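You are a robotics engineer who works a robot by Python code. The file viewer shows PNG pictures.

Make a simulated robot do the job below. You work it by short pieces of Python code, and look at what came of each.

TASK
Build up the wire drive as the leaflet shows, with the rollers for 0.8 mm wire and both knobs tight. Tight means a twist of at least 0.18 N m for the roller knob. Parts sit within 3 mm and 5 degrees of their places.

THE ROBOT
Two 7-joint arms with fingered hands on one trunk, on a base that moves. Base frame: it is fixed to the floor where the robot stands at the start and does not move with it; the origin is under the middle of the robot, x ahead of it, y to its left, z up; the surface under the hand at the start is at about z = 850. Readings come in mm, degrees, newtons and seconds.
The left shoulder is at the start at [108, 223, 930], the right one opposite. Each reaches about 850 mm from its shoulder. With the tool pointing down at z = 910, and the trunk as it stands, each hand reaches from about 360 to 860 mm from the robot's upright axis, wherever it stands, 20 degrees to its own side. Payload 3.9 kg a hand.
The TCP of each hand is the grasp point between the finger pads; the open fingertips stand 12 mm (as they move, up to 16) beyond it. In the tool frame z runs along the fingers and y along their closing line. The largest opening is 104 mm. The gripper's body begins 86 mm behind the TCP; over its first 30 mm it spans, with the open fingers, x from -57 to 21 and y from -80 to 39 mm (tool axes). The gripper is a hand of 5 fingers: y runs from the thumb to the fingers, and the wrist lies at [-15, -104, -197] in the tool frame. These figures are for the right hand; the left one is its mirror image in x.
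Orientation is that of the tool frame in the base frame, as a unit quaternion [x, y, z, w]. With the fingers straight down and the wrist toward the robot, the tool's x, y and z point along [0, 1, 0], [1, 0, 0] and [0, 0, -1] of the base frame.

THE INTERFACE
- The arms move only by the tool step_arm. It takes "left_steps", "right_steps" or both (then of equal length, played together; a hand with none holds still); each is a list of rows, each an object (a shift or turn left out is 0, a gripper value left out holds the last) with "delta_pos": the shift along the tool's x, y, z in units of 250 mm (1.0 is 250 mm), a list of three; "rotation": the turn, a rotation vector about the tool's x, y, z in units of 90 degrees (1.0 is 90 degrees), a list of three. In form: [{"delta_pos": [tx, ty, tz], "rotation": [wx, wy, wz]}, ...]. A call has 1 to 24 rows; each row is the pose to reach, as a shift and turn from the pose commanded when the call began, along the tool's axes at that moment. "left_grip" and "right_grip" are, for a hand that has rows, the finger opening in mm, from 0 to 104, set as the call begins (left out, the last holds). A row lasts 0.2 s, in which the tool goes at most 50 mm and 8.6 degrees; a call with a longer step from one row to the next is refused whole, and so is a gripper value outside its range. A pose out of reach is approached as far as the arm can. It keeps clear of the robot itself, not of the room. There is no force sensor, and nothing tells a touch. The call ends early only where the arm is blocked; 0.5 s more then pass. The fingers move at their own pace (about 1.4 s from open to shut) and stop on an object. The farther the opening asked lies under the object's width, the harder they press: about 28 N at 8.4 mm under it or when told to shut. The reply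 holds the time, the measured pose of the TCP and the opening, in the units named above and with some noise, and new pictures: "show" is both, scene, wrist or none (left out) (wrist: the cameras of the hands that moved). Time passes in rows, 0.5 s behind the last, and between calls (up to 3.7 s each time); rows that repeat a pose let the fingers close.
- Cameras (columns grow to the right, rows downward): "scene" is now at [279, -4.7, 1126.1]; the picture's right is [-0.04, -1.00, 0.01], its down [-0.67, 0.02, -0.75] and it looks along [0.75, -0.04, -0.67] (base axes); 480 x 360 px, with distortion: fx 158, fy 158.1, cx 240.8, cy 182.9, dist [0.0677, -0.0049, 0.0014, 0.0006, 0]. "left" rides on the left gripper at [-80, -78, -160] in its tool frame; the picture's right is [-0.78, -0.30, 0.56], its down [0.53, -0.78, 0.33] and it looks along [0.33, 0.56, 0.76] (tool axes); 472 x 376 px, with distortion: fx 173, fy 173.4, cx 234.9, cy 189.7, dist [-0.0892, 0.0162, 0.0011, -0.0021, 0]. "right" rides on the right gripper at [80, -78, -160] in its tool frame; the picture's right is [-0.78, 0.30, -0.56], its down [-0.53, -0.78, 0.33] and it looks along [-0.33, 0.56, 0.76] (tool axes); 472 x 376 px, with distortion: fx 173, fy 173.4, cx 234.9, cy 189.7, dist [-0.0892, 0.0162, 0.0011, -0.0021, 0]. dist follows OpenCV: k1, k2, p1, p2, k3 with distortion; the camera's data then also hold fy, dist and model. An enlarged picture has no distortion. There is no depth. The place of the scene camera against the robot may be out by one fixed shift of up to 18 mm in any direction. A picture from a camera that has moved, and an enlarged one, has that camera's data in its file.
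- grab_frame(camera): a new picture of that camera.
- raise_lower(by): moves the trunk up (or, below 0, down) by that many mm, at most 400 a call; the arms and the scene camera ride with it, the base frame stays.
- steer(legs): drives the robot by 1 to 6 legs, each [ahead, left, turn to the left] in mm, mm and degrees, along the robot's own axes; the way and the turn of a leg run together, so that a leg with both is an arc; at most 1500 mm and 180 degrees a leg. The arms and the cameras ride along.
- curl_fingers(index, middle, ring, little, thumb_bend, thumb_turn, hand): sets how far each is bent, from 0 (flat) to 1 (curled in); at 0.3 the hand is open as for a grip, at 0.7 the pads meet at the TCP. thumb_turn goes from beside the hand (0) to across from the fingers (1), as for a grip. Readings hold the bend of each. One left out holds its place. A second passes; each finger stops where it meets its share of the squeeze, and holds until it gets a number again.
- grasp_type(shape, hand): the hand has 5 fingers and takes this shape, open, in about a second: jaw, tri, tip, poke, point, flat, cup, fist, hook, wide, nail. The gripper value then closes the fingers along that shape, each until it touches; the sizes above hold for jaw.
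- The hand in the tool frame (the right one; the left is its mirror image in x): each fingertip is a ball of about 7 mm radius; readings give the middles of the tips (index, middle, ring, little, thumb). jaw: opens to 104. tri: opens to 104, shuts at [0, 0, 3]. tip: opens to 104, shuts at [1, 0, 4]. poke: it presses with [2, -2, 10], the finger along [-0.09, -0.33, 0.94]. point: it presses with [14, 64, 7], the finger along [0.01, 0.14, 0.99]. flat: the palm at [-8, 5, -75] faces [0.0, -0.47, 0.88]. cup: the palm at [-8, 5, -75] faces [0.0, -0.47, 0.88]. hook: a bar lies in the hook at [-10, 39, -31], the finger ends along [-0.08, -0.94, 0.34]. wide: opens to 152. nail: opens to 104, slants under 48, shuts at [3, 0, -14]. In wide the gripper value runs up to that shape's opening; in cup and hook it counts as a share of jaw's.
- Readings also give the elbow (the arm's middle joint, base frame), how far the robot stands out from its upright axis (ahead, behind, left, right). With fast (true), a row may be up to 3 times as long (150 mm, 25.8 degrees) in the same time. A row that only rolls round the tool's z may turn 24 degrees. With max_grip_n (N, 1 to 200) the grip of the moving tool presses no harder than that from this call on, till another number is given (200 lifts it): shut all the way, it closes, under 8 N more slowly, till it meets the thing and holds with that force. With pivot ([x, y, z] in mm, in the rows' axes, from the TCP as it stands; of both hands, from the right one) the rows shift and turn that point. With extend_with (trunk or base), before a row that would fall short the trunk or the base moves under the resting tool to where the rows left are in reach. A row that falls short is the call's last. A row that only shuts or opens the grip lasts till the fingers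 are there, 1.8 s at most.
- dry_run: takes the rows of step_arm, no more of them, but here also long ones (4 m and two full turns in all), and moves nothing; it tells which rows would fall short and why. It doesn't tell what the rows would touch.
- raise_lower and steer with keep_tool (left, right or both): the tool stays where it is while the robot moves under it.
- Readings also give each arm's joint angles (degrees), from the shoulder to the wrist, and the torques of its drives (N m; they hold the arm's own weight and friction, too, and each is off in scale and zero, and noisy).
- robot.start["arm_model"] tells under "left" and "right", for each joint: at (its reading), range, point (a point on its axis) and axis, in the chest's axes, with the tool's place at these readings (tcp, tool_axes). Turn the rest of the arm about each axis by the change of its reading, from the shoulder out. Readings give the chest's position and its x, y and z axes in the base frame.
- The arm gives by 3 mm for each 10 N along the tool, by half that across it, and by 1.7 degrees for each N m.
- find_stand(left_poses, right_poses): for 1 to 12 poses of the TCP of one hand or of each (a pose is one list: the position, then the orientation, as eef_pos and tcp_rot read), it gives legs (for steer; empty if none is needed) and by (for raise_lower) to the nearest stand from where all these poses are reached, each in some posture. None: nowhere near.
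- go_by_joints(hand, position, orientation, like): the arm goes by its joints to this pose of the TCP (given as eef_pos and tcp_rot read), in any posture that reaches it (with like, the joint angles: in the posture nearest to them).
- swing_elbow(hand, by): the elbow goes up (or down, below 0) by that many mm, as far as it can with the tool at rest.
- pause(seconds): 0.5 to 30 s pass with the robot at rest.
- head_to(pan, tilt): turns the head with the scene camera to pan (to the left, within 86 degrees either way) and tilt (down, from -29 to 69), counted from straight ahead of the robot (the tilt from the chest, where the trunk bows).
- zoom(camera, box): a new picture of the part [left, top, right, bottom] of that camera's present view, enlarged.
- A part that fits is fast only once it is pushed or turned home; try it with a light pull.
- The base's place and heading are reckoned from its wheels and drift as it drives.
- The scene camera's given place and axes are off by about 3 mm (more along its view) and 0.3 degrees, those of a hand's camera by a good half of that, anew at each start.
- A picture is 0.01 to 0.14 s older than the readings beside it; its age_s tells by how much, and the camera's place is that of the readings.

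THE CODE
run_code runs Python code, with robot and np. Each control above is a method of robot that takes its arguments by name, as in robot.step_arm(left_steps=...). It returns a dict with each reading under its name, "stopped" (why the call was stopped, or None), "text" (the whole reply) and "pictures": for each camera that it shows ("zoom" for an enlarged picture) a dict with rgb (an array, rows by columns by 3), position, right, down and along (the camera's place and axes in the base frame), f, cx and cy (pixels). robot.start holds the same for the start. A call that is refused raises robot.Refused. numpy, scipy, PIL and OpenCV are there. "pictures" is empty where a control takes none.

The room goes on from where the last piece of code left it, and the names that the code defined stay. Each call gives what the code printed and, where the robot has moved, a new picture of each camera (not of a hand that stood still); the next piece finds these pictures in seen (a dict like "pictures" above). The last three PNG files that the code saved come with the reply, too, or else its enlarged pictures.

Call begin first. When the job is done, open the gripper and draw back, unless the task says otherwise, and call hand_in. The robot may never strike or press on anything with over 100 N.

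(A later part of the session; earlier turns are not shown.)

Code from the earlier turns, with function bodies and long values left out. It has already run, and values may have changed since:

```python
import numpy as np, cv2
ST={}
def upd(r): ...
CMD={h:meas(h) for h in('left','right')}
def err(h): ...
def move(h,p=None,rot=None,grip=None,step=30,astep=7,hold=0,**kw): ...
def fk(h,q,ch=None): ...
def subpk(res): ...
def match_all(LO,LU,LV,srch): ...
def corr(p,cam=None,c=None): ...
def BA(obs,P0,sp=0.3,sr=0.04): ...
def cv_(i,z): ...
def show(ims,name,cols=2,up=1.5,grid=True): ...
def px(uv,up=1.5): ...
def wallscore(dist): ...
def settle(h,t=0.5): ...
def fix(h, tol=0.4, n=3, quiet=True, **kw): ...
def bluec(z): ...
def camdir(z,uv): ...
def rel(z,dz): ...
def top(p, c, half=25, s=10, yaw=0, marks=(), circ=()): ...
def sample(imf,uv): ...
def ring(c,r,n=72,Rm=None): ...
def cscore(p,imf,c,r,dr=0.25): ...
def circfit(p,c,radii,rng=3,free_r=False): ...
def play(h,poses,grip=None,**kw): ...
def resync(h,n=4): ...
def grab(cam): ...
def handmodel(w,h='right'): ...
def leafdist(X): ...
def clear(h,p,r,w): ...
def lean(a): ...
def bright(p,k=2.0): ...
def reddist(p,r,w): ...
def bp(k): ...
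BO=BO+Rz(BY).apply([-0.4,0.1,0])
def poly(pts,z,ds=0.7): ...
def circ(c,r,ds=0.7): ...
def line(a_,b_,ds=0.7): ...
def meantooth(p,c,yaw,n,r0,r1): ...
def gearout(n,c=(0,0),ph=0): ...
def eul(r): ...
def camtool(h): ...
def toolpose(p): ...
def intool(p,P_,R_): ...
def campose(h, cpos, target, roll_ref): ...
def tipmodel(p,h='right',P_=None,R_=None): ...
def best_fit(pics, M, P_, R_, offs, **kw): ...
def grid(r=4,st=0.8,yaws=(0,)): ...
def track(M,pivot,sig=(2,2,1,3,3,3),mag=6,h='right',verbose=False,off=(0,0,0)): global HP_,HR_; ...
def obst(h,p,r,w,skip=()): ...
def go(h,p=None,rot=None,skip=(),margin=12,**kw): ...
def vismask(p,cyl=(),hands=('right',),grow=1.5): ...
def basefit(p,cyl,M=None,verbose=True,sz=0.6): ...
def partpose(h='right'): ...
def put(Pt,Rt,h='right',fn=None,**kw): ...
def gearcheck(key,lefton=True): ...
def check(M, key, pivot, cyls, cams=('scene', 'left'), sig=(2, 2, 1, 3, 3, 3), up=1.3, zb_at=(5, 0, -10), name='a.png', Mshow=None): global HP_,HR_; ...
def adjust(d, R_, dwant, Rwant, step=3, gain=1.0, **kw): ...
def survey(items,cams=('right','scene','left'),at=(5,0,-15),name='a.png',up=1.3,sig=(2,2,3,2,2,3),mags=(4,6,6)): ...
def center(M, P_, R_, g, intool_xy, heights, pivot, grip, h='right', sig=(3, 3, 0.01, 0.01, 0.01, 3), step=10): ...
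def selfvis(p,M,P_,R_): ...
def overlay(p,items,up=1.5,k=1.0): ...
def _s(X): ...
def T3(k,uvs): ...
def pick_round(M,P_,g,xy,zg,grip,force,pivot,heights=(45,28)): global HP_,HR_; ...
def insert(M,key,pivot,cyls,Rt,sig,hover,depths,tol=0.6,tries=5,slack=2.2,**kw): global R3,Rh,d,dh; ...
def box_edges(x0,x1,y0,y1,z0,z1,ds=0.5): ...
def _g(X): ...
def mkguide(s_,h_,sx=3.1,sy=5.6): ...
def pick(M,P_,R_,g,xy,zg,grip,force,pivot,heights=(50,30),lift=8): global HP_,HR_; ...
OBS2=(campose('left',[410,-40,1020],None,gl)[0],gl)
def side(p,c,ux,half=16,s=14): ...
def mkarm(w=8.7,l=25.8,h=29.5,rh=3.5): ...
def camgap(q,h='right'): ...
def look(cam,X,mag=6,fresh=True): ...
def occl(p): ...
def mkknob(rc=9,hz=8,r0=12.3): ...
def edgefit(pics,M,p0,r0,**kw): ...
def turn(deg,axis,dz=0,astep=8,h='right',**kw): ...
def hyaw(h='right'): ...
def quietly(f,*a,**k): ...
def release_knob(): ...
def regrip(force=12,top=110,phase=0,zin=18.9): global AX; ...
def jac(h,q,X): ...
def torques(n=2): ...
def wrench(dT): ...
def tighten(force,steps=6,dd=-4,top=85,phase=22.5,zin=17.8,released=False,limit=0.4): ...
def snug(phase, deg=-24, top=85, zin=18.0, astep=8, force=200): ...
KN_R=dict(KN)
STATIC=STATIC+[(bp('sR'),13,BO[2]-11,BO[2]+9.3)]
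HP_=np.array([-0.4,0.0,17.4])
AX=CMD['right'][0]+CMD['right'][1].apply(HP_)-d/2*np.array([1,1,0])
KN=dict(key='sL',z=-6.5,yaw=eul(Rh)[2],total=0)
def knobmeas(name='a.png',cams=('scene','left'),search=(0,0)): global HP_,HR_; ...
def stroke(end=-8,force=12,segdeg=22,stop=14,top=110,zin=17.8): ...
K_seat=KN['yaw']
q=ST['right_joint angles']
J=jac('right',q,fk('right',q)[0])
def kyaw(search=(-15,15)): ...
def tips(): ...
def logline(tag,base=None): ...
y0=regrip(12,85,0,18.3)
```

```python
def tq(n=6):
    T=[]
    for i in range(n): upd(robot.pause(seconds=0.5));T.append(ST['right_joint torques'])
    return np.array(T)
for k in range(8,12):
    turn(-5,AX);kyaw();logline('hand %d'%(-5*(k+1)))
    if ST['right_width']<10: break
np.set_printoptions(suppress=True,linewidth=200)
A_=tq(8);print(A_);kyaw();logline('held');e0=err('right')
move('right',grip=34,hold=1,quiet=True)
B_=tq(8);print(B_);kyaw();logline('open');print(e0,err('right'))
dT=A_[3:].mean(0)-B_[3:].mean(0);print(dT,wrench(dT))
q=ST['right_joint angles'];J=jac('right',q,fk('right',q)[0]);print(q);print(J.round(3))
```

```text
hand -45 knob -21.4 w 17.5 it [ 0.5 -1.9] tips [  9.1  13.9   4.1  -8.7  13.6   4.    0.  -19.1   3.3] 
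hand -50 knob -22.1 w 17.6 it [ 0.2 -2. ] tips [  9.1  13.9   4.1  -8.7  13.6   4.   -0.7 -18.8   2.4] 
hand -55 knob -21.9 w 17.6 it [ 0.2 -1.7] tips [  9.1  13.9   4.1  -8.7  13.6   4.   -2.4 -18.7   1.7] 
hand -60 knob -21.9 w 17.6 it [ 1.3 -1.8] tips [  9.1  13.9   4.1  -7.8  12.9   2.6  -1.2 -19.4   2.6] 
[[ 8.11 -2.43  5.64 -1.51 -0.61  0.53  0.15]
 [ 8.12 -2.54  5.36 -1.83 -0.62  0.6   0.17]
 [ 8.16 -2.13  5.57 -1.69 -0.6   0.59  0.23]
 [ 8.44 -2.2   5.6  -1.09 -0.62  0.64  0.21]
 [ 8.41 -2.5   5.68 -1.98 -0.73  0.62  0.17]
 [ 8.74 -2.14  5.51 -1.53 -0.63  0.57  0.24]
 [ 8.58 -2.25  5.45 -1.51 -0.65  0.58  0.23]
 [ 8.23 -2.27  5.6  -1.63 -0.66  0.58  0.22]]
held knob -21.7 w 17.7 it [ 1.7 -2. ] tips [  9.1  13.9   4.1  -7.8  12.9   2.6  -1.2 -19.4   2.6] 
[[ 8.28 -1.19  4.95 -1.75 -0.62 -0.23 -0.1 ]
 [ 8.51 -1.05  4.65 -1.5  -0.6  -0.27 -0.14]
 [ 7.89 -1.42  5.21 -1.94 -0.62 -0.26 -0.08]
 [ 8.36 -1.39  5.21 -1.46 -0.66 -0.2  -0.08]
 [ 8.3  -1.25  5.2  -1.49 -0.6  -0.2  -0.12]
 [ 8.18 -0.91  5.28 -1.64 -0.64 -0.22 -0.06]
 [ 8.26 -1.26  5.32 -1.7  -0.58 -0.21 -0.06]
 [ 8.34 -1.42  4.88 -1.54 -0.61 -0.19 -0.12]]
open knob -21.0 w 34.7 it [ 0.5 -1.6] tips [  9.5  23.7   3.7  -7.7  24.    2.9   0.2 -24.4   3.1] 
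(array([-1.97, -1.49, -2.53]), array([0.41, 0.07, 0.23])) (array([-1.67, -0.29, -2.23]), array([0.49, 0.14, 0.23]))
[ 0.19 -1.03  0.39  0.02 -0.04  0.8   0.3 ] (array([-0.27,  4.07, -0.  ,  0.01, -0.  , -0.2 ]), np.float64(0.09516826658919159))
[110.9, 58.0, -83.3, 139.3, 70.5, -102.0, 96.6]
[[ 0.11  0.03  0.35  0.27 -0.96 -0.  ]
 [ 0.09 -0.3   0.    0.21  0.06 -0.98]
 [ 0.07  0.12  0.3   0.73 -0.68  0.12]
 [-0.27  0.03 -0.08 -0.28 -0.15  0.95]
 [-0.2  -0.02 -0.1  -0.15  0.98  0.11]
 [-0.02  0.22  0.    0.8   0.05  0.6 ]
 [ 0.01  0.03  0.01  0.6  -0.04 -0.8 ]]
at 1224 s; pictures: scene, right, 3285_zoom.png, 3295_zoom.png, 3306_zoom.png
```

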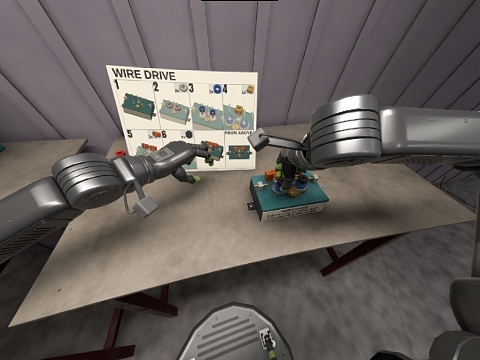

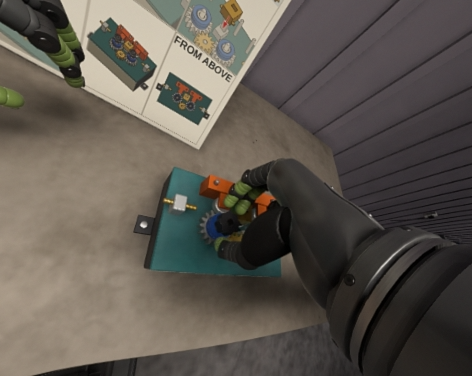

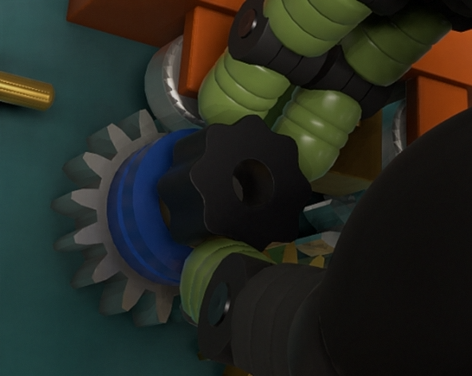

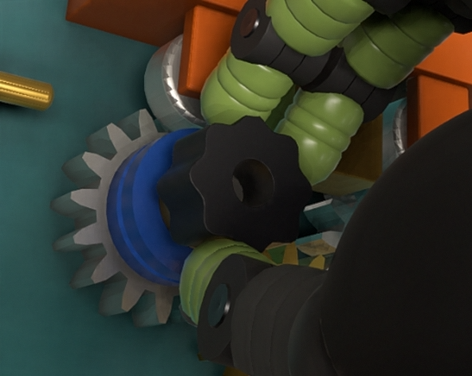

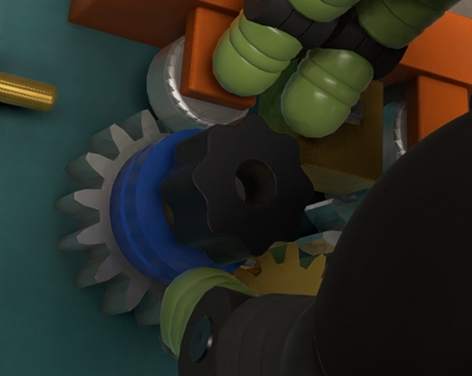

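```python
def wrench2(A_,B_):
    dT=A_.mean(0)-B_.mean(0);q=ST['right_joint angles'];J=jac('right',q,fk('right',q)[0])
    sg=np.array([.2,.17,.17,.23,.035,.035,.03])*np.sqrt(1/len(A_)+1/len(B_));sg=np.sqrt(sg**2+(0.05*dT)**2+np.array([.05,.05,.05,.05,.02,.02,.01])**2);pr=np.array([15,15,15,.07,.07,2])
    A=np.vstack([J/sg[:,None],np.diag(1/pr)]);w=np.linalg.lstsq(A,np.r_[dT/sg,np.zeros(6)],rcond=None)[0]
    return dT.round(2),w.round(3),np.sqrt(np.linalg.inv(A.T@A)[5,5]).round(3),((J@w-dT)/sg).round(1)
print(wrench2(A_[2:],B_[2:]))
def wind(force,top=85,phase=0,zin=18.3,dd=-5,maxlag=18,end=-12,n=10):
    move('right',CMD['right'][0]+[0,0,11],step=6,quiet=True) if HP_[2]<23 else None
    y0=regrip(force,top,phase,zin);logline('grip %.0f'%y0);upd(robot.pause(seconds=0.7));kyaw();logline('wait');k0=KN['yaw'];h=0
    while hyaw()+dd>end:
        turn(dd,AX);h+=dd;kyaw();logline('hand %d'%h)
        if ST['right_width']<10 or (KN['yaw']-k0)-h>maxlag: break
    if ST['right_width']<10:
        move('right',CMD['right'][0]+[0,0,16],step=4,quiet=True);move('right',grip=34,hold=2,quiet=True);knobmeas(search=15);logline('slipped');return
    A_=tq(n);knobmeas(search=10);logline('held')
    move('right',grip=34,hold=1,quiet=True);B_=tq(n);kyaw();logline('open')
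    print('T7 held',A_[:,6],'\n',wrench2(A_[1:],B_[2:]),'z %.2f'%KN['z'])
wind(18)
```

```text
(array([ 0.21, -0.97,  0.38,  0.06, -0.03,  0.81,  0.3 ]), array([-0.36,  4.  ,  0.03,  0.02, -0.  , -0.2 ]), np.float64(0.045), array([-0.8, -0.5,  0.8, -0.2, -0. , -0.4, -0. ]))
grip 64 knob -20.6 w 18.9 it [ 0.5 -2.8] tips [  9.1  13.2   3.7  -9.   14.2   3.2  -0.3 -21.1   2.8] 
wait knob -20.0 w 16.9 it [ 0.4 -2.8] tips [  8.7  12.7   3.9  -9.   14.1   3.9  -0.4 -19.    3.9] 
hand -5 knob -20.2 w 16.0 it [-0.  -2.4] tips [  9.7  11.8   4.5  -9.8  13.9   3.1  -1.3 -18.    2.7] 
hand -10 knob -20.5 w 15.9 it [-2.  -1.7] tips [  8.9  11.8   3.7  -9.8  13.9   3.1  -3.  -18.8   3.3] 
hand -15 knob -21.7 w 15.6 it [-1.5 -2.5] tips [  8.9  11.8   3.7  -9.8  13.9   3.1  -3.9 -19.2   2.5] 
hand -20 knob -22.6 w 14.8 it [-2.  -2.6] tips [  8.2  12.4   3.9 -10.9  14.2   3.1  -4.1 -19.2   1.6] 
hand -25 knob -23.2 w 14.7 it [-2.4 -1.9] tips [  9.   11.1   3.5  -9.2  13.7   3.4  -3.7 -17.    2.5] 
held knob -13.5 w 5.6 it [-8.7 -5.9] tips [ 9.   7.   3.  -8.3  9.8  3.5 14.1  0.1 -2.4] 
open knob -32.4 w 34.5 it [ 0.2 -2.3] tips [  8.2  24.    3.9  -9.4  24.2   4.    0.7 -24.1   2.6] 
T7 held [-0.04 -0.01  0.07 -0.46 -0.48 -0.52 -0.52 -0.57 -0.55 -0.56] 
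 (array([ 0.25,  3.63, -0.24, -0.77, -0.19, -2.29, -0.32]), array([ -2.18, -12.1 ,   2.67,   0.01,   0.04,  -0.04]), np.float64(0.049), array([ 0.1,  0.2, -0.2,  0.8, -0.3,  0.1,  0.1])) z -10.70
at 1246 s; pictures: scene, right, a.png
```

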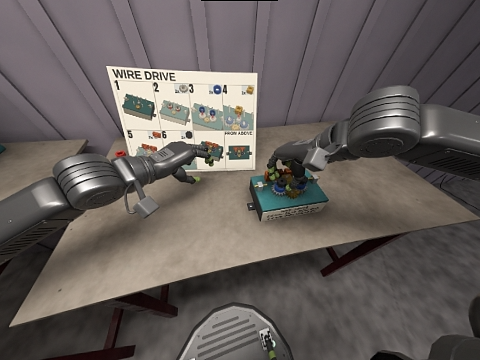

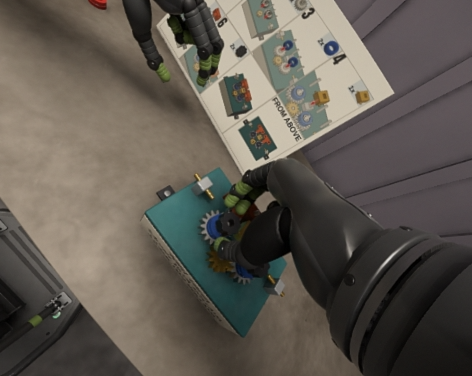

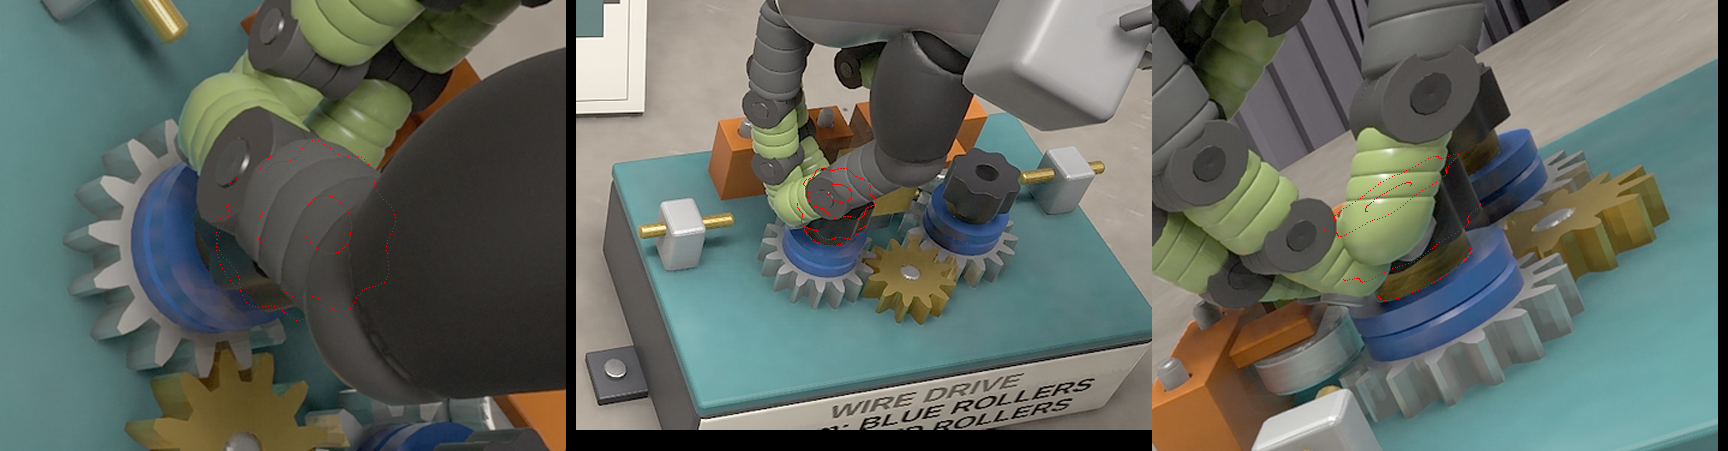

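```python
kyaw((-22,22));logline('now');knobmeas(search=2.5);print(KN)
wind(12,maxlag=14,n=6)
```

```text
now knob -32.5 w 34.5 it [ 0.1 -2.3] tips [  8.2  24.    3.9  -9.4  24.2   4.    0.7 -24.1   2.6] 
{'key': 'sL', 'z': np.float64(-10.682199547637765), 'yaw': np.float64(-1343.0151308150737), 'total': np.float64(-1254.1889522491208), 'off': array([-0.4, -0.1])}
grip 52 knob -32.1 w 17.3 it [-0.7 -1.2] tips [  8.3  14.4   3.6  -9.6  15.4   4.5  -0.1 -18.2   2.9] 
wait knob -31.9 w 17.3 it [-0.6 -1.2] tips [  8.3  14.4   3.6  -9.6  15.4   4.5  -0.1 -18.2   2.9] 
hand -5 knob -36.4 w 17.2 it [-1.1 -0.9] tips [  8.4  14.6   4.4  -9.6  15.4   4.5  -0.1 -18.2   2.9] 
hand -10 knob -40.9 w 17.2 it [-1.4 -0.9] tips [  8.4  14.6   4.4  -8.6  13.9   3.5  -0.1 -18.2   2.9] 
hand -15 knob -45.7 w 16.8 it [-0.7 -1.4] tips [  8.4  14.6   4.4  -8.6  13.9   3.5  -0.1 -18.2   2.9] 
hand -20 knob -48.8 w 16.8 it [-1.1 -1.5] tips [  8.4  14.6   4.4  -8.9  14.5   4.2  -0.7 -18.2   3.4] 
hand -25 knob -53.1 w 16.7 it [-1.  -1.2] tips [  8.4  14.6   4.4  -8.9  14.5   4.2  -0.7 -18.2   3.4] 
hand -30 knob -56.2 w 16.6 it [-1.4 -1.1] tips [  7.7  13.4   4.   -8.9  14.5   4.2  -1.6 -17.7   3.6] 
hand -35 knob -59.5 w 16.4 it [-1.5 -1.3] tips [  7.7  13.4   4.   -8.9  14.5   4.2  -1.6 -17.7   3.6] 
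hand -40 knob -65.6 w 16.4 it [-1.5 -1. ] tips [  8.1  14.9   4.7  -8.9  14.5   4.2  -1.6 -17.7   3.6] 
hand -45 knob -65.6 w 17.0 it [-2.  -0.9] tips [  7.8  14.5   2.9  -9.   14.7   2.3  -1.6 -17.7   3.6] 
hand -50 knob -66.5 w 17.5 it [-1.  -1.5] tips [  8.2  14.4   3.1  -8.6  15.8   3.7  -2.8 -18.4   3.3] 
held knob -66.6 w 18.0 it [-0.4 -1.3] tips [  7.8  15.3   4.6  -8.6  15.8   3.7  -0.8 -18.3   4. ] 
open knob -65.7 w 33.4 it [-0.7 -1.5] tips [  8.9  24.2   4.2  -9.1  23.4   4.1  -0.6 -25.4   3. ] 
T7 held [0.01 0.12 0.12 0.11 0.15 0.16] 
 (array([-0.41, -0.13, -0.03, -0.35, -0.02,  0.17,  0.23]), array([ 0.6 ,  1.46, -1.05,  0.01,  0.03, -0.23]), np.float64(0.044), array([ 0.9, -0.1, -0.9,  0.7, -0.2,  0. ,  0.1])) z -10.80
at 1266 s; pictures: scene, right, a.png
```

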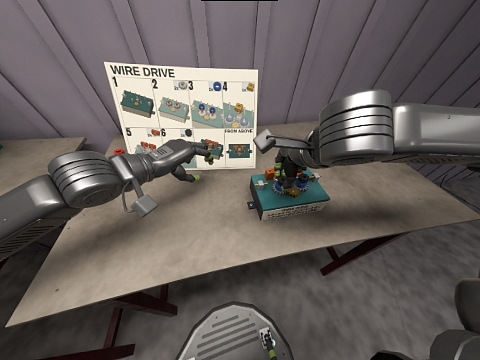

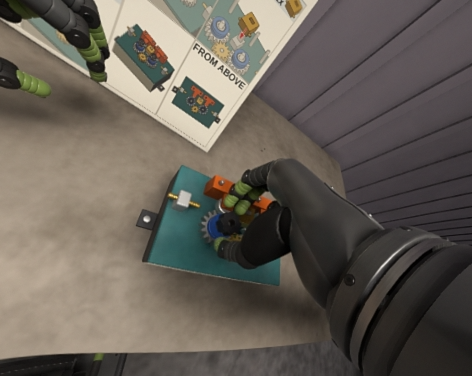

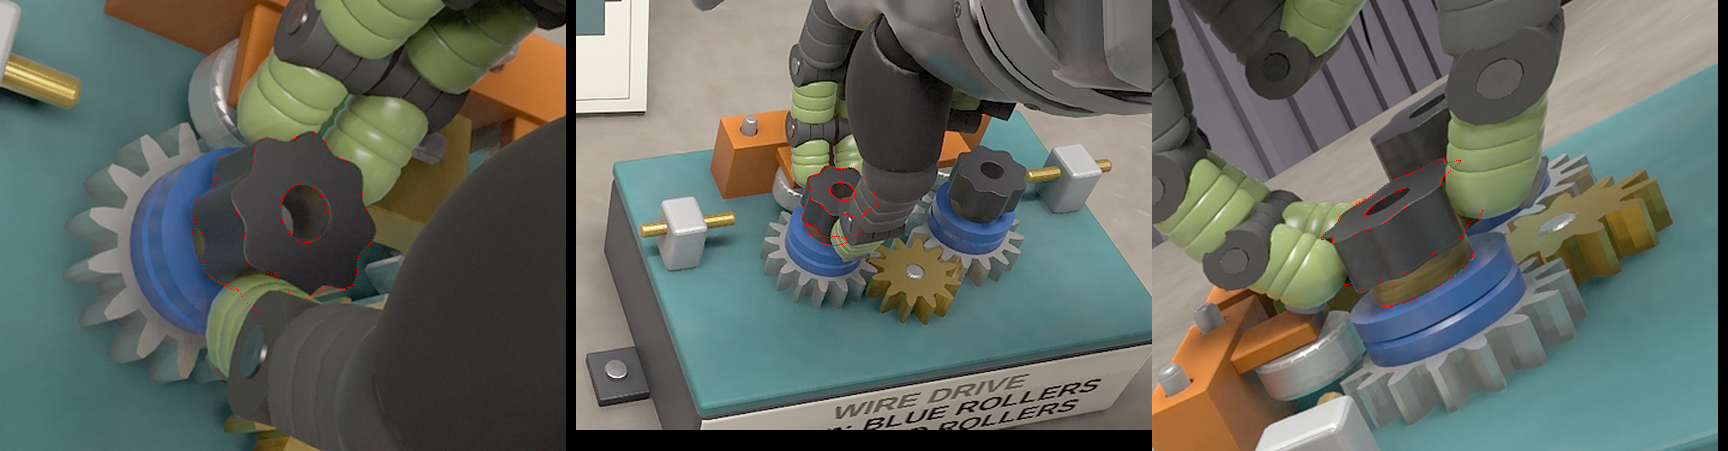

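```python
KN['yaw']+=45;KN['total']+=45
def wind(force,top=85,phase=0,zin=18.3,dd=-5,maxlag=18,end=-12,n=4):
    move('right',CMD['right'][0]+[0,0,11],step=6,quiet=True) if HP_[2]<23 else None
    y0=regrip(force,top,phase,zin);logline('grip %.0f'%y0);upd(robot.pause(seconds=0.7));kyaw();logline('wait');k0=KN['yaw'];h=0
    def slipped():
        if ST['right_width']>=11: return False
        move('right',CMD['right'][0]+[0,0,16],step=4,quiet=True);move('right',grip=34,hold=2,quiet=True);knobmeas(search=22);logline('slipped');return True
    while hyaw()+dd>end:
        turn(dd,AX);h+=dd;kyaw();logline('hand %d'%h);print('     T',ST['right_joint torques'])
        if slipped(): return
        if (KN['yaw']-k0)-h>maxlag: break
    A_=np.vstack([[ST['right_joint torques']],tq(n)]);kyaw();logline('held')
    if slipped(): return
    move('right',grip=34,hold=1,quiet=True);B_=tq(8);knobmeas(search=15);logline('open')
    print('T7 held',A_[:,6],'open',B_[2:].mean(0).round(2),'\n',wrench2(A_,B_[2:]),'z %.2f'%KN['z'])
wind(14,phase=22.5,maxlag=14,zin=18.0)
```

```text
grip 41 knob -20.6 w 16.8 it [-1.1 -0.3] tips [ 10.   14.3   4.3  -9.3  14.8   4.5  -0.8 -17.9   3.4] 
wait knob -20.6 w 16.8 it [-1.  -0.3] tips [ 10.   14.3   4.3  -9.3  14.8   4.5  -0.8 -17.9   3.4] 
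hand -5 knob -20.4 w 16.8 it [-0.9 -1.1] tips [  9.3  14.1   3.9  -9.3  14.8   4.5  -0.8 -17.9   3.4] 
     T [6.9, -1.04, 5.65, -2.15, -1.02, 0.45, 0.02]
hand -10 knob -20.7 w 17.9 it [-1.7 -1. ] tips [  8.3  13.9   3.6  -8.7  16.5   4.2  -0.8 -17.9   3.4] 
     T [8.14, -0.35, 6.63, -2.14, -1.12, 0.01, 0.06]
hand -15 knob -21.4 w 17.8 it [-2.  -0.7] tips [  9.4  14.    3.   -8.6  16.6   4.1  -1.4 -17.9   3.3] 
     T [7.93, 0.18, 6.44, -2.68, -1.25, -0.02, -0.01]
held knob -21.1 w 17.7 it [-1.3 -0.6] tips [  9.   14.9   4.2  -8.9  16.6   3.5  -0.4 -18.4   2.9] 
open knob -20.7 w 33.5 it [-0.9 -1. ] tips [  8.7  24.    3.   -8.6  24.5   3.9  -0.8 -25.2   2.8] 
T7 held [-0.01 -0.04 -0.03  0.04  0.01] open [ 7.36 -0.92  5.46 -1.32 -0.55  0.24 -0.07] 
 (array([ 0.88,  1.15,  1.05, -0.96, -0.6 , -0.15,  0.07]), array([ 1.68, -1.89,  2.68,  0.12,  0.02, -0.07]), np.float64(0.041), array([ 1.4, -2.4, -0.9, -0.2, -0.1, -0.8,  0.1])) z -10.80
at 1282 s; pictures: scene, right, a.png
```

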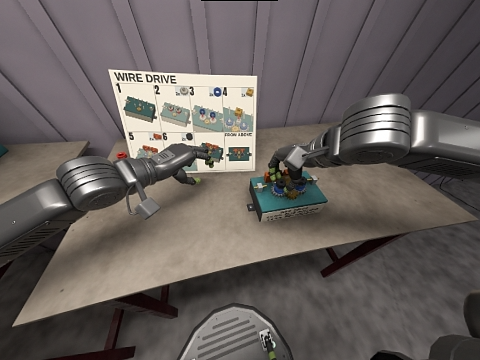

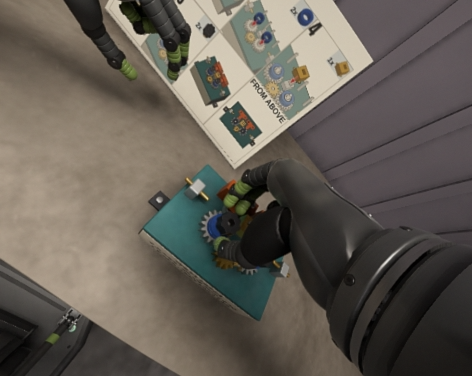

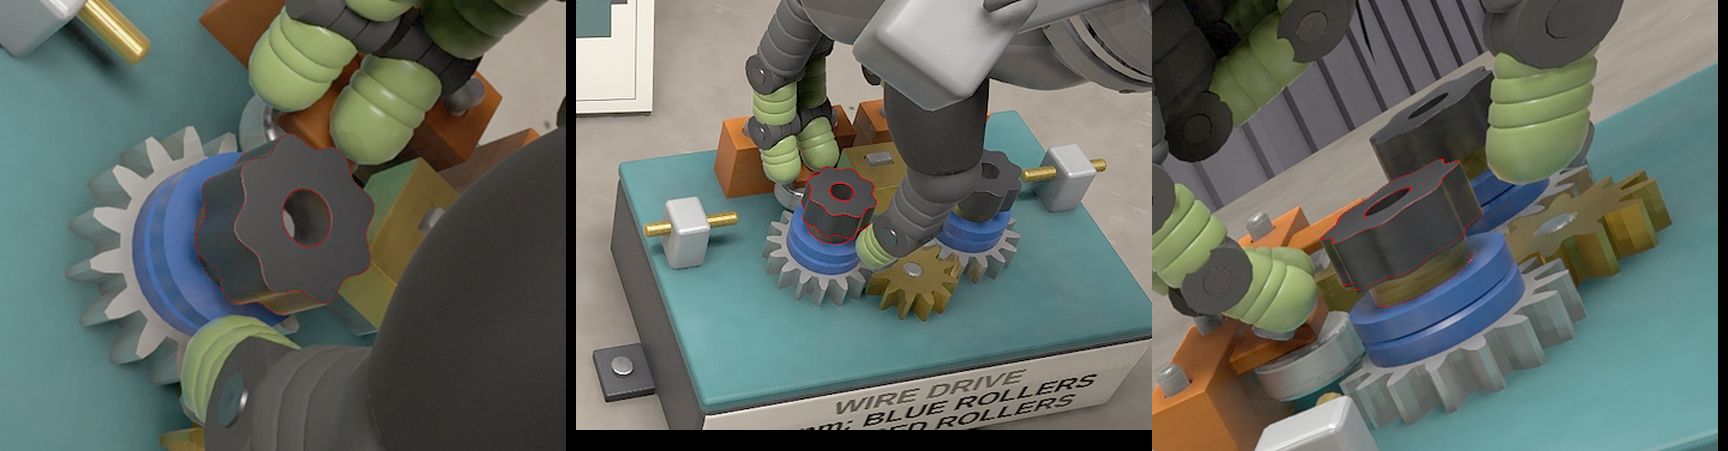

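```python
wind(14,phase=0,maxlag=16,zin=18.0,n=3)
```

```text
grip 64 knob -20.3 w 16.9 it [-1.8 -0.7] tips [  7.7  13.7   3.5 -10.1  14.9   4.2   0.2 -17.4   2.9] 
wait knob -20.3 w 16.9 it [-1.7 -0.7] tips [  8.5  14.2   3.8 -10.1  14.9   4.2  -0.5 -18.6   3.1] 
hand -5 knob -19.9 w 16.8 it [-0.7 -1.7] tips [  8.5  14.2   3.8 -10.1  14.9   4.2  -0.6 -18.    2.7] 
     T [6.95, 0.17, 6.48, -1.7, -0.52, 0.59, -0.09]
hand -10 knob -20.4 w 16.5 it [-1.2 -1.4] tips [  8.5  14.2   3.8 -10.1  14.9   4.2  -1.7 -18.2   2.6] 
     T [7.31, -0.62, 6.12, -2.25, -0.51, 0.26, -0.17]
hand -15 knob -21.5 w 16.9 it [-1.7 -1. ] tips [  8.4  13.    3.1  -7.8  15.    4.2  -1.7 -18.2   2.6] 
     T [8.19, -0.23, 6.59, -1.77, -0.8, 0.39, -0.05]
hand -20 knob -22.1 w 16.8 it [-1.7 -1.2] tips [  8.4  13.    3.1  -7.8  15.    4.2  -2.7 -18.6   3.2] 
     T [7.97, -0.73, 6.81, -1.94, -0.82, 0.25, 0.0]
held knob -22.6 w 16.3 it [-1.3 -1.2] tips [  8.4  13.    3.1  -7.8  15.    4.2  -0.5 -17.7   3.1] 
open knob -21.6 w 33.4 it [-1.2 -0.9] tips [  9.6  23.9   4.2  -7.8  24.1   4.2  -0.2 -24.9   2.5] 
T7 held [0.   0.03 0.09 0.08] open [ 6.78 -0.99  5.71 -1.42 -0.33  0.47 -0.08] 
 (array([ 0.95,  0.59,  0.73, -0.77, -0.35, -0.13,  0.13]), array([ 0.63, -1.28,  2.46, -0.03,  0.  , -0.21]), np.float64(0.043), array([-0.6,  0.7,  0.3,  0.2, -0. ,  0.2, -0. ])) z -10.78
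at 1298 s; pictures: scene, right, a.png
```

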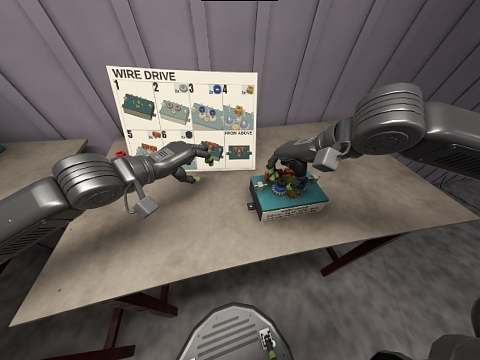

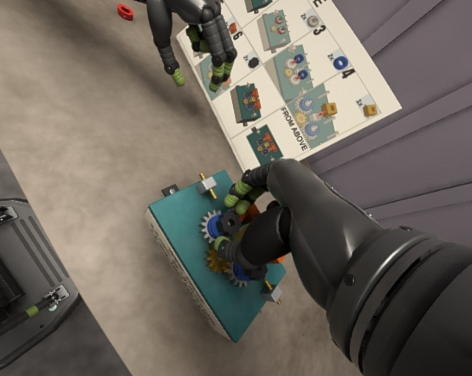

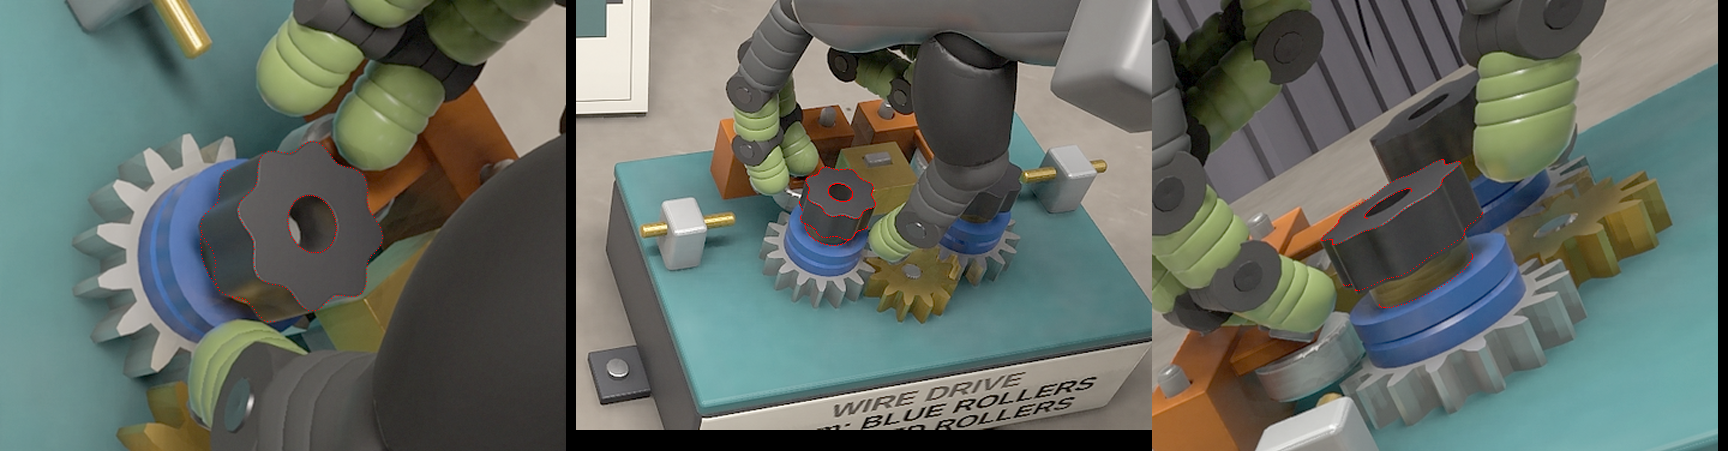

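```python
wind(18,phase=0,maxlag=16,zin=17.6,n=1)
```

```text
grip 63 knob -20.8 w 18.7 it [-0.8 -0.3] tips [  8.8  15.6   3.   -9.   15.2   4.6   0.2 -17.9   3.4] 
wait knob -20.7 w 18.1 it [-0.6 -0.2] tips [  9.1  15.1   4.3  -9.4  15.2   4.4   0.3 -16.8   3. ] 
hand -5 knob -20.5 w 18.1 it [-1.5  0.2] tips [  9.   13.8   3.  -10.3  14.3   3.   -1.5 -16.8   3.3] 
     T [7.22, -0.5, 6.19, -2.12, -0.85, 0.52, -0.16]
hand -10 knob -21.0 w 17.4 it [-0.7 -0.1] tips [ 10.1  14.3   2.9  -8.8  14.5   3.   -2.4 -17.1   2.8] 
     T [8.17, 0.13, 6.55, -2.69, -0.76, 0.09, -0.11]
hand -15 knob -21.9 w 17.4 it [-0.8 -0.6] tips [ 10.1  14.3   2.9  -8.8  14.5   3.   -3.5 -16.8   1.4] 
     T [7.4, 0.51, 5.89, -2.27, -1.01, 0.25, -0.12]
hand -20 knob -22.6 w 17.3 it [-1.2 -0.3] tips [ 10.1  14.3   2.9  -8.8  14.5   3.   -3.5 -16.8   1.4] 
     T [7.32, -0.08, 5.9, -2.98, -1.12, -0.13, -0.06]
held knob -23.0 w 17.3 it [-1.2 -0. ] tips [ 10.1  14.3   2.9  -9.3  15.2   3.   -3.4 -16.3   1.6] 
open knob -22.0 w 35.8 it [ 0.8 -1. ] tips [  9.3  24.6   3.5  -9.7  23.4   4.   -0.9 -24.8   2.8] 
T7 held [-0.06 -0.13] open [ 6.84 -0.67  5.69 -1.3  -0.34  0.45 -0.1 ] 
 (array([ 0.23,  1.14,  0.08, -1.65, -0.74, -0.59,  0.  ]), array([ 2.98, -2.6 , -0.04, -0.03,  0.03, -0.18]), np.float64(0.048), array([-0.1,  1. , -0.2,  1.1, -0.3,  0.4,  0. ])) z -10.81
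at 1313 s; pictures: scene, a.png
```

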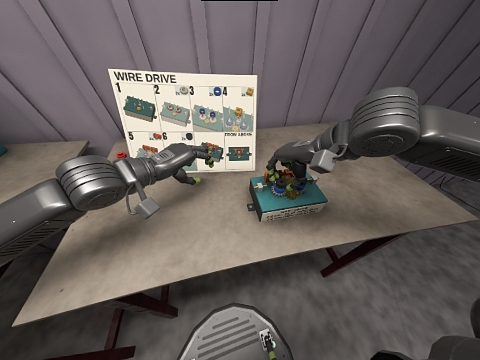

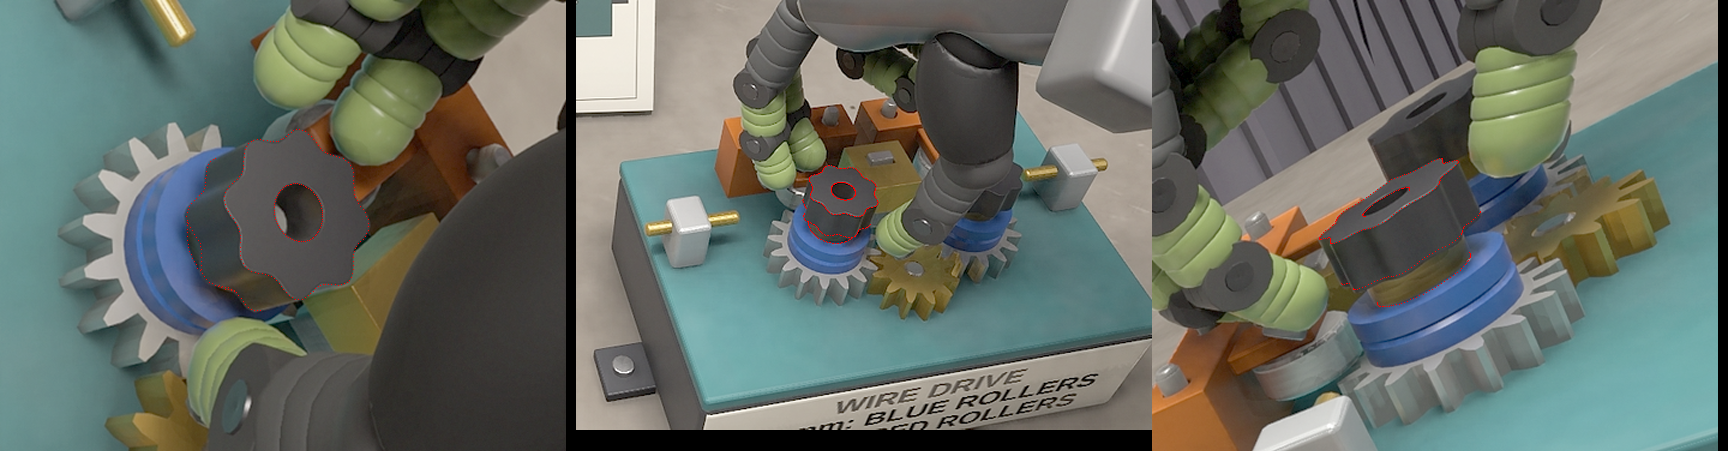

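```python
def wind(force,top=85,phase=0,zin=18.3,dd=-5,maxlag=18,end=-12,n=4,first=None):
    move('right',CMD['right'][0]+[0,0,11],step=6,quiet=True) if HP_[2]<23 else None
    y0=regrip(force,top,phase,zin);logline('grip %.0f'%y0);upd(robot.pause(seconds=0.7));kyaw();logline('wait');k0=KN['yaw'];h=0
    def slipped():
        if ST['right_width']>=11: return False
        move('right',CMD['right'][0]+[0,0,16],step=4,quiet=True);move('right',grip=34,hold=2,quiet=True);knobmeas(search=22);logline('slipped');return True
    while hyaw()+dd>end:
        s=first if (first and h==0) else dd
        turn(s,AX);h+=s;A_=np.array([ST['right_joint torques']]);kyaw();logline('hand %d'%h);print('     T',ST['right_joint torques'])
        if slipped(): return
        if (KN['yaw']-k0)-h>maxlag: break
    if n:
        A_=np.vstack([A_,tq(n)]);kyaw();logline('held')
        if slipped(): return
    move('right',grip=34,hold=1,quiet=True);B_=tq(8);knobmeas(search=15);logline('open')
    print('T7 held',A_[:,6],'open',B_[2:].mean(0).round(2),'\n',wrench2(A_,B_[2:]),'z %.2f'%KN['z'])
wind(17,phase=0,maxlag=21,zin=17.6,n=0,first=-16,dd=-5)
```

```text
grip 63 knob -21.4 w 21.0 it [-1.9 -0.8] tips [  9.4  13.9   3.2  -9.1  15.3   2.9  -0.5 -18.    1.9] 
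wait knob -21.5 w 19.3 it [-1.8 -1.1] tips [  8.6  13.9   4.3  -9.1  15.3   2.9   0.1 -19.4   3.4] 
hand -16 knob -22.2 w 18.2 it [-2.7 -1.2] tips [  9.1  11.2   3.1  -7.4  16.2   4.7  -3.7 -18.5   1.6] 
     T [7.29, -0.32, 5.84, -1.6, -0.55, 0.15, -0.16]
hand -21 knob -22.7 w 17.6 it [-2.3 -0.9] tips [  9.2  12.3   4.3  -7.4  16.2   4.7  -4.  -16.9   2. ] 
     T [6.5, 0.13, 5.75, -1.75, -0.63, -0.14, -0.02]
hand -26 knob -24.9 w 17.1 it [-2.6 -1. ] tips [  9.3  11.7   3.2  -7.4  16.2   4.7  -3.9 -17.5   2. ] 
     T [7.15, -1.04, 5.43, -2.24, -0.63, -0.21, 0.0]
open knob -23.7 w 33.3 it [-1.3 -1.4] tips [  9.1  24.1   3.5  -9.1  24.2   4.7  -1.2 -25.1   2.7] 
T7 held [0.] open [ 6.88 -1.22  5.67 -1.41 -0.45  0.39 -0.08] 
 (array([ 0.27,  0.18, -0.24, -0.83, -0.18, -0.6 ,  0.08]), array([ 0.38, -1.7 ,  0.01, -0.1 ,  0.02, -0.23]), np.float64(0.054), array([-1.4,  3.1,  0.3,  1.4, -0.1,  1.2, -0.1])) z -10.78
at 1327 s; pictures: scene, right, a.png
```

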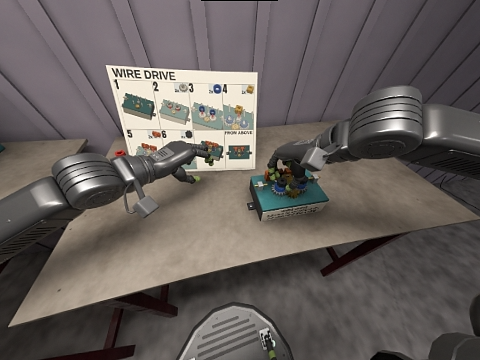

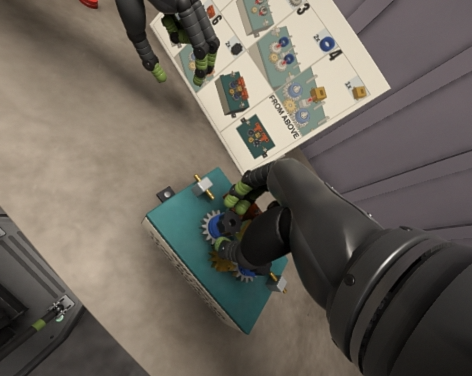

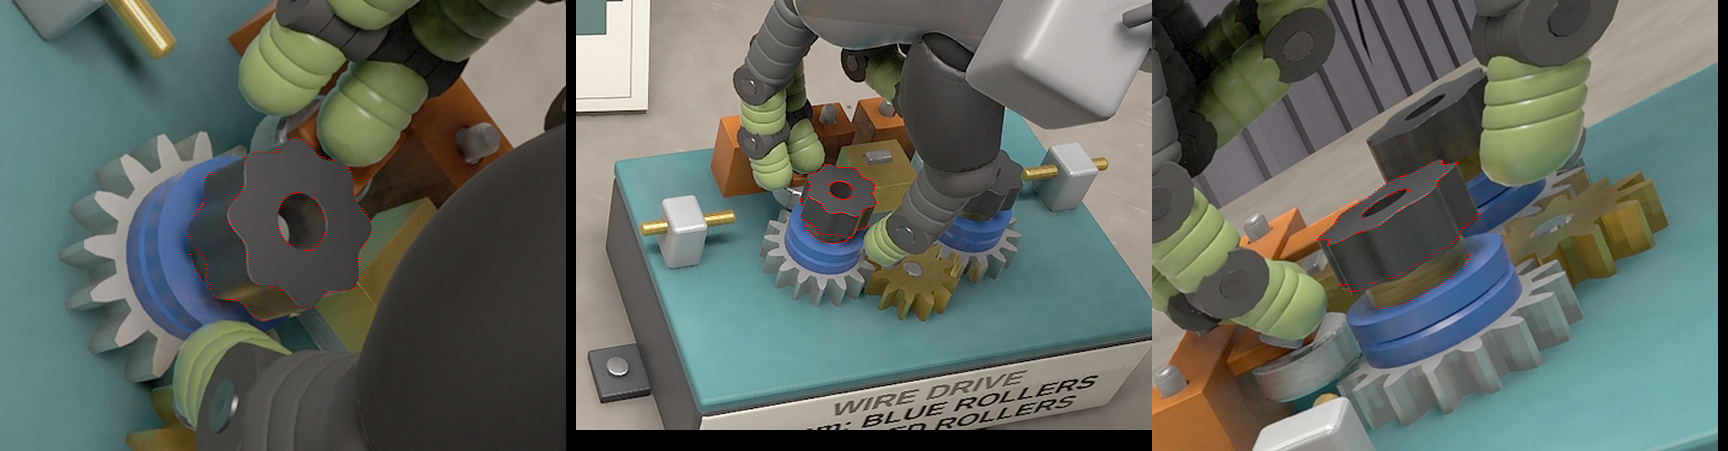

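```python
wind(20,phase=0,maxlag=21,zin=17.6,n=0,first=-20,dd=-5)
```

```text
grip 61 knob -22.6 w 16.0 it [-0.6 -1. ] tips [  8.5  13.5   4.   -7.9  15.3   4.1   1.2 -18.2   2.9] 
wait knob -22.7 w 16.1 it [-0.7 -1. ] tips [  8.5  13.5   4.   -7.9  15.3   4.1   1.2 -18.2   2.9] 
hand -20 knob -24.3 w 15.0 it [-2.  -1.3] tips [ 10.2  12.2   4.2  -7.9  15.3   4.1  -4.7 -17.1   2.2] 
     T [7.29, -0.55, 5.96, -3.27, -1.45, 0.3, -0.16]
hand -25 knob -29.3 w 15.1 it [-2.5 -0.5] tips [  9.   12.9   3.4  -9.1  15.4   3.5  -4.7 -17.1   2.2] 
     T [7.86, 0.33, 6.34, -3.26, -1.53, -0.12, 0.02]
hand -30 knob -30.5 w 15.1 it [-2.2 -1.1] tips [  8.8  12.5   3.9  -9.1  15.4   3.5  -4.7 -17.1   2.2] 
     T [8.5, -0.24, 6.58, -3.06, -1.65, -0.08, 0.13]
open knob -29.2 w 35.3 it [-0.  -1.5] tips [  8.6  23.9   4.5  -8.7  24.1   5.    0.4 -24.7   2.7] 
T7 held [0.13] open [ 7.03 -1.21  5.48 -1.6  -0.49  0.3  -0.08] 
 (array([ 1.47,  0.97,  1.1 , -1.46, -1.16, -0.38,  0.21]), array([ 3.47, -1.66,  2.93, -0.05, -0.05, -0.38]), np.float64(0.055), array([-0.4,  1.2,  0.1, -1.5,  0.8,  0.5, -0.2])) z -10.82
at 1341 s; pictures: scene, right, a.png
```

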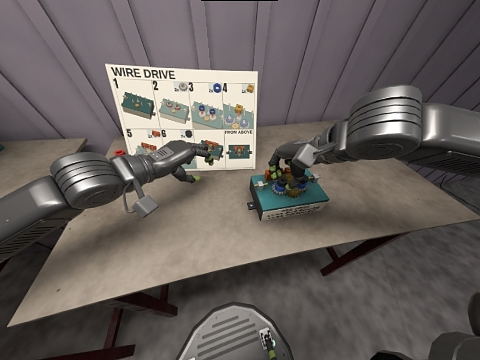

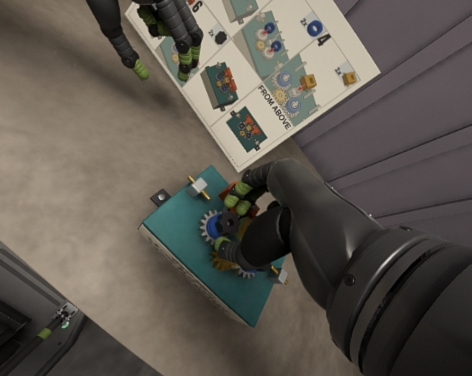

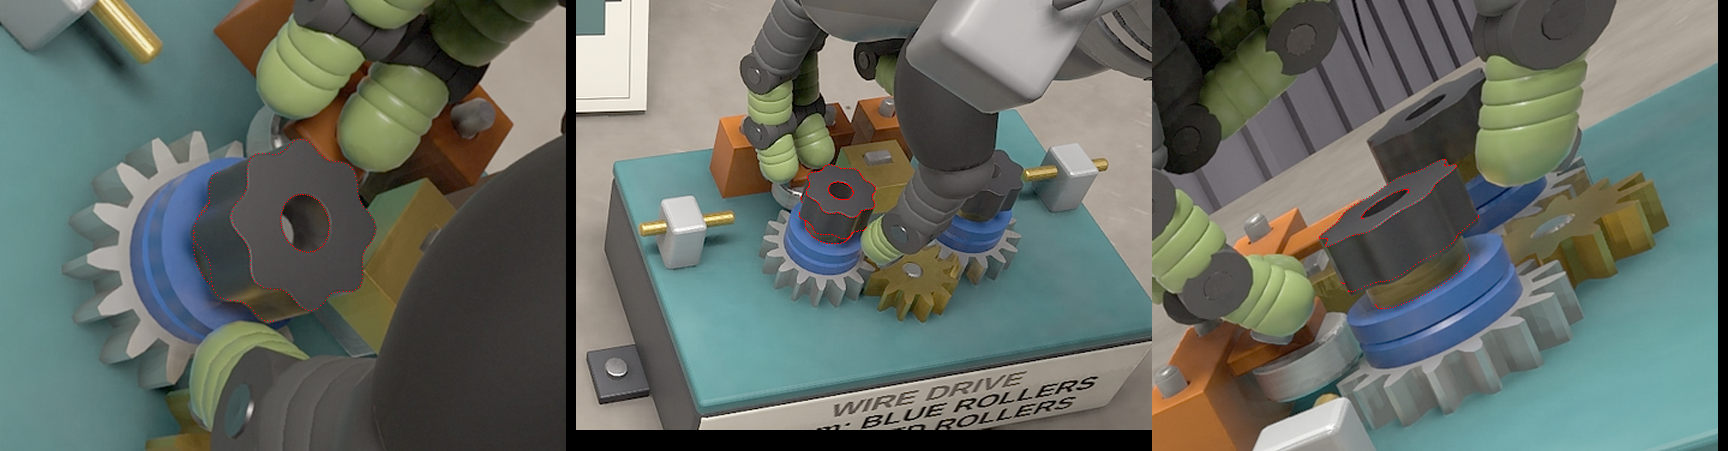

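```python
KN_L=dict(KN);K_seat_L=K_seat
move('right',CMD['right'][0]+[0,0,30],step=6,quiet=True)
STATIC=STATIC[:-1]+[(bp('sL'),13,BO[2]-11,BO[2]+9.3)]
KN=dict(KN_R);K_seat=KN['yaw']
sh_=bp('sR')-bp('sL');AX=AX+sh_
print(go('right',CMD['right'][0]+sh_,skip=('base',),step=12))
print(go('left',*OBS2))
move('right',CMD['right'][0]+[0,0,-17],step=6,quiet=True)
knobmeas(search=22);logline('free');print(KN,HP_,hyaw(),ST['right_elbow'])
```

```text
right at [ 539.  -325.   978.4] err [-3.79 -1.94 -4.33] [ 0.47  0.13 -0.1 ] w 35.3 q [110.1, 80.9, -76.3, 133.6, 85.6, -77.7, 40.0]
True
left at [582.  -78.5 932.9] err [ 0.98 -0.69  0.76] [ 0.08  0.01 -0.13] w 41.8 q [70.2, 34.5, -62.1, 116.0, 47.9, -40.7, 25.1]
True
free knob 0.1 w 35.3 it [-0.3 -1.9] tips [  8.6  23.9   4.5  -8.7  24.1   5.    0.4 -24.7   2.7] 
{'key': 'sR', 'z': np.float64(-11.152649534800162), 'yaw': np.float64(-1387.818424317261), 'total': np.float64(-1350.7127888256273), 'off': array([-0.3,  0.3])} [-0.26 -1.86 29.71] 30.87015850702255 [341.1, -661.7, 1082.6]
at 1346 s; pictures: scene, right, left, a.png
```

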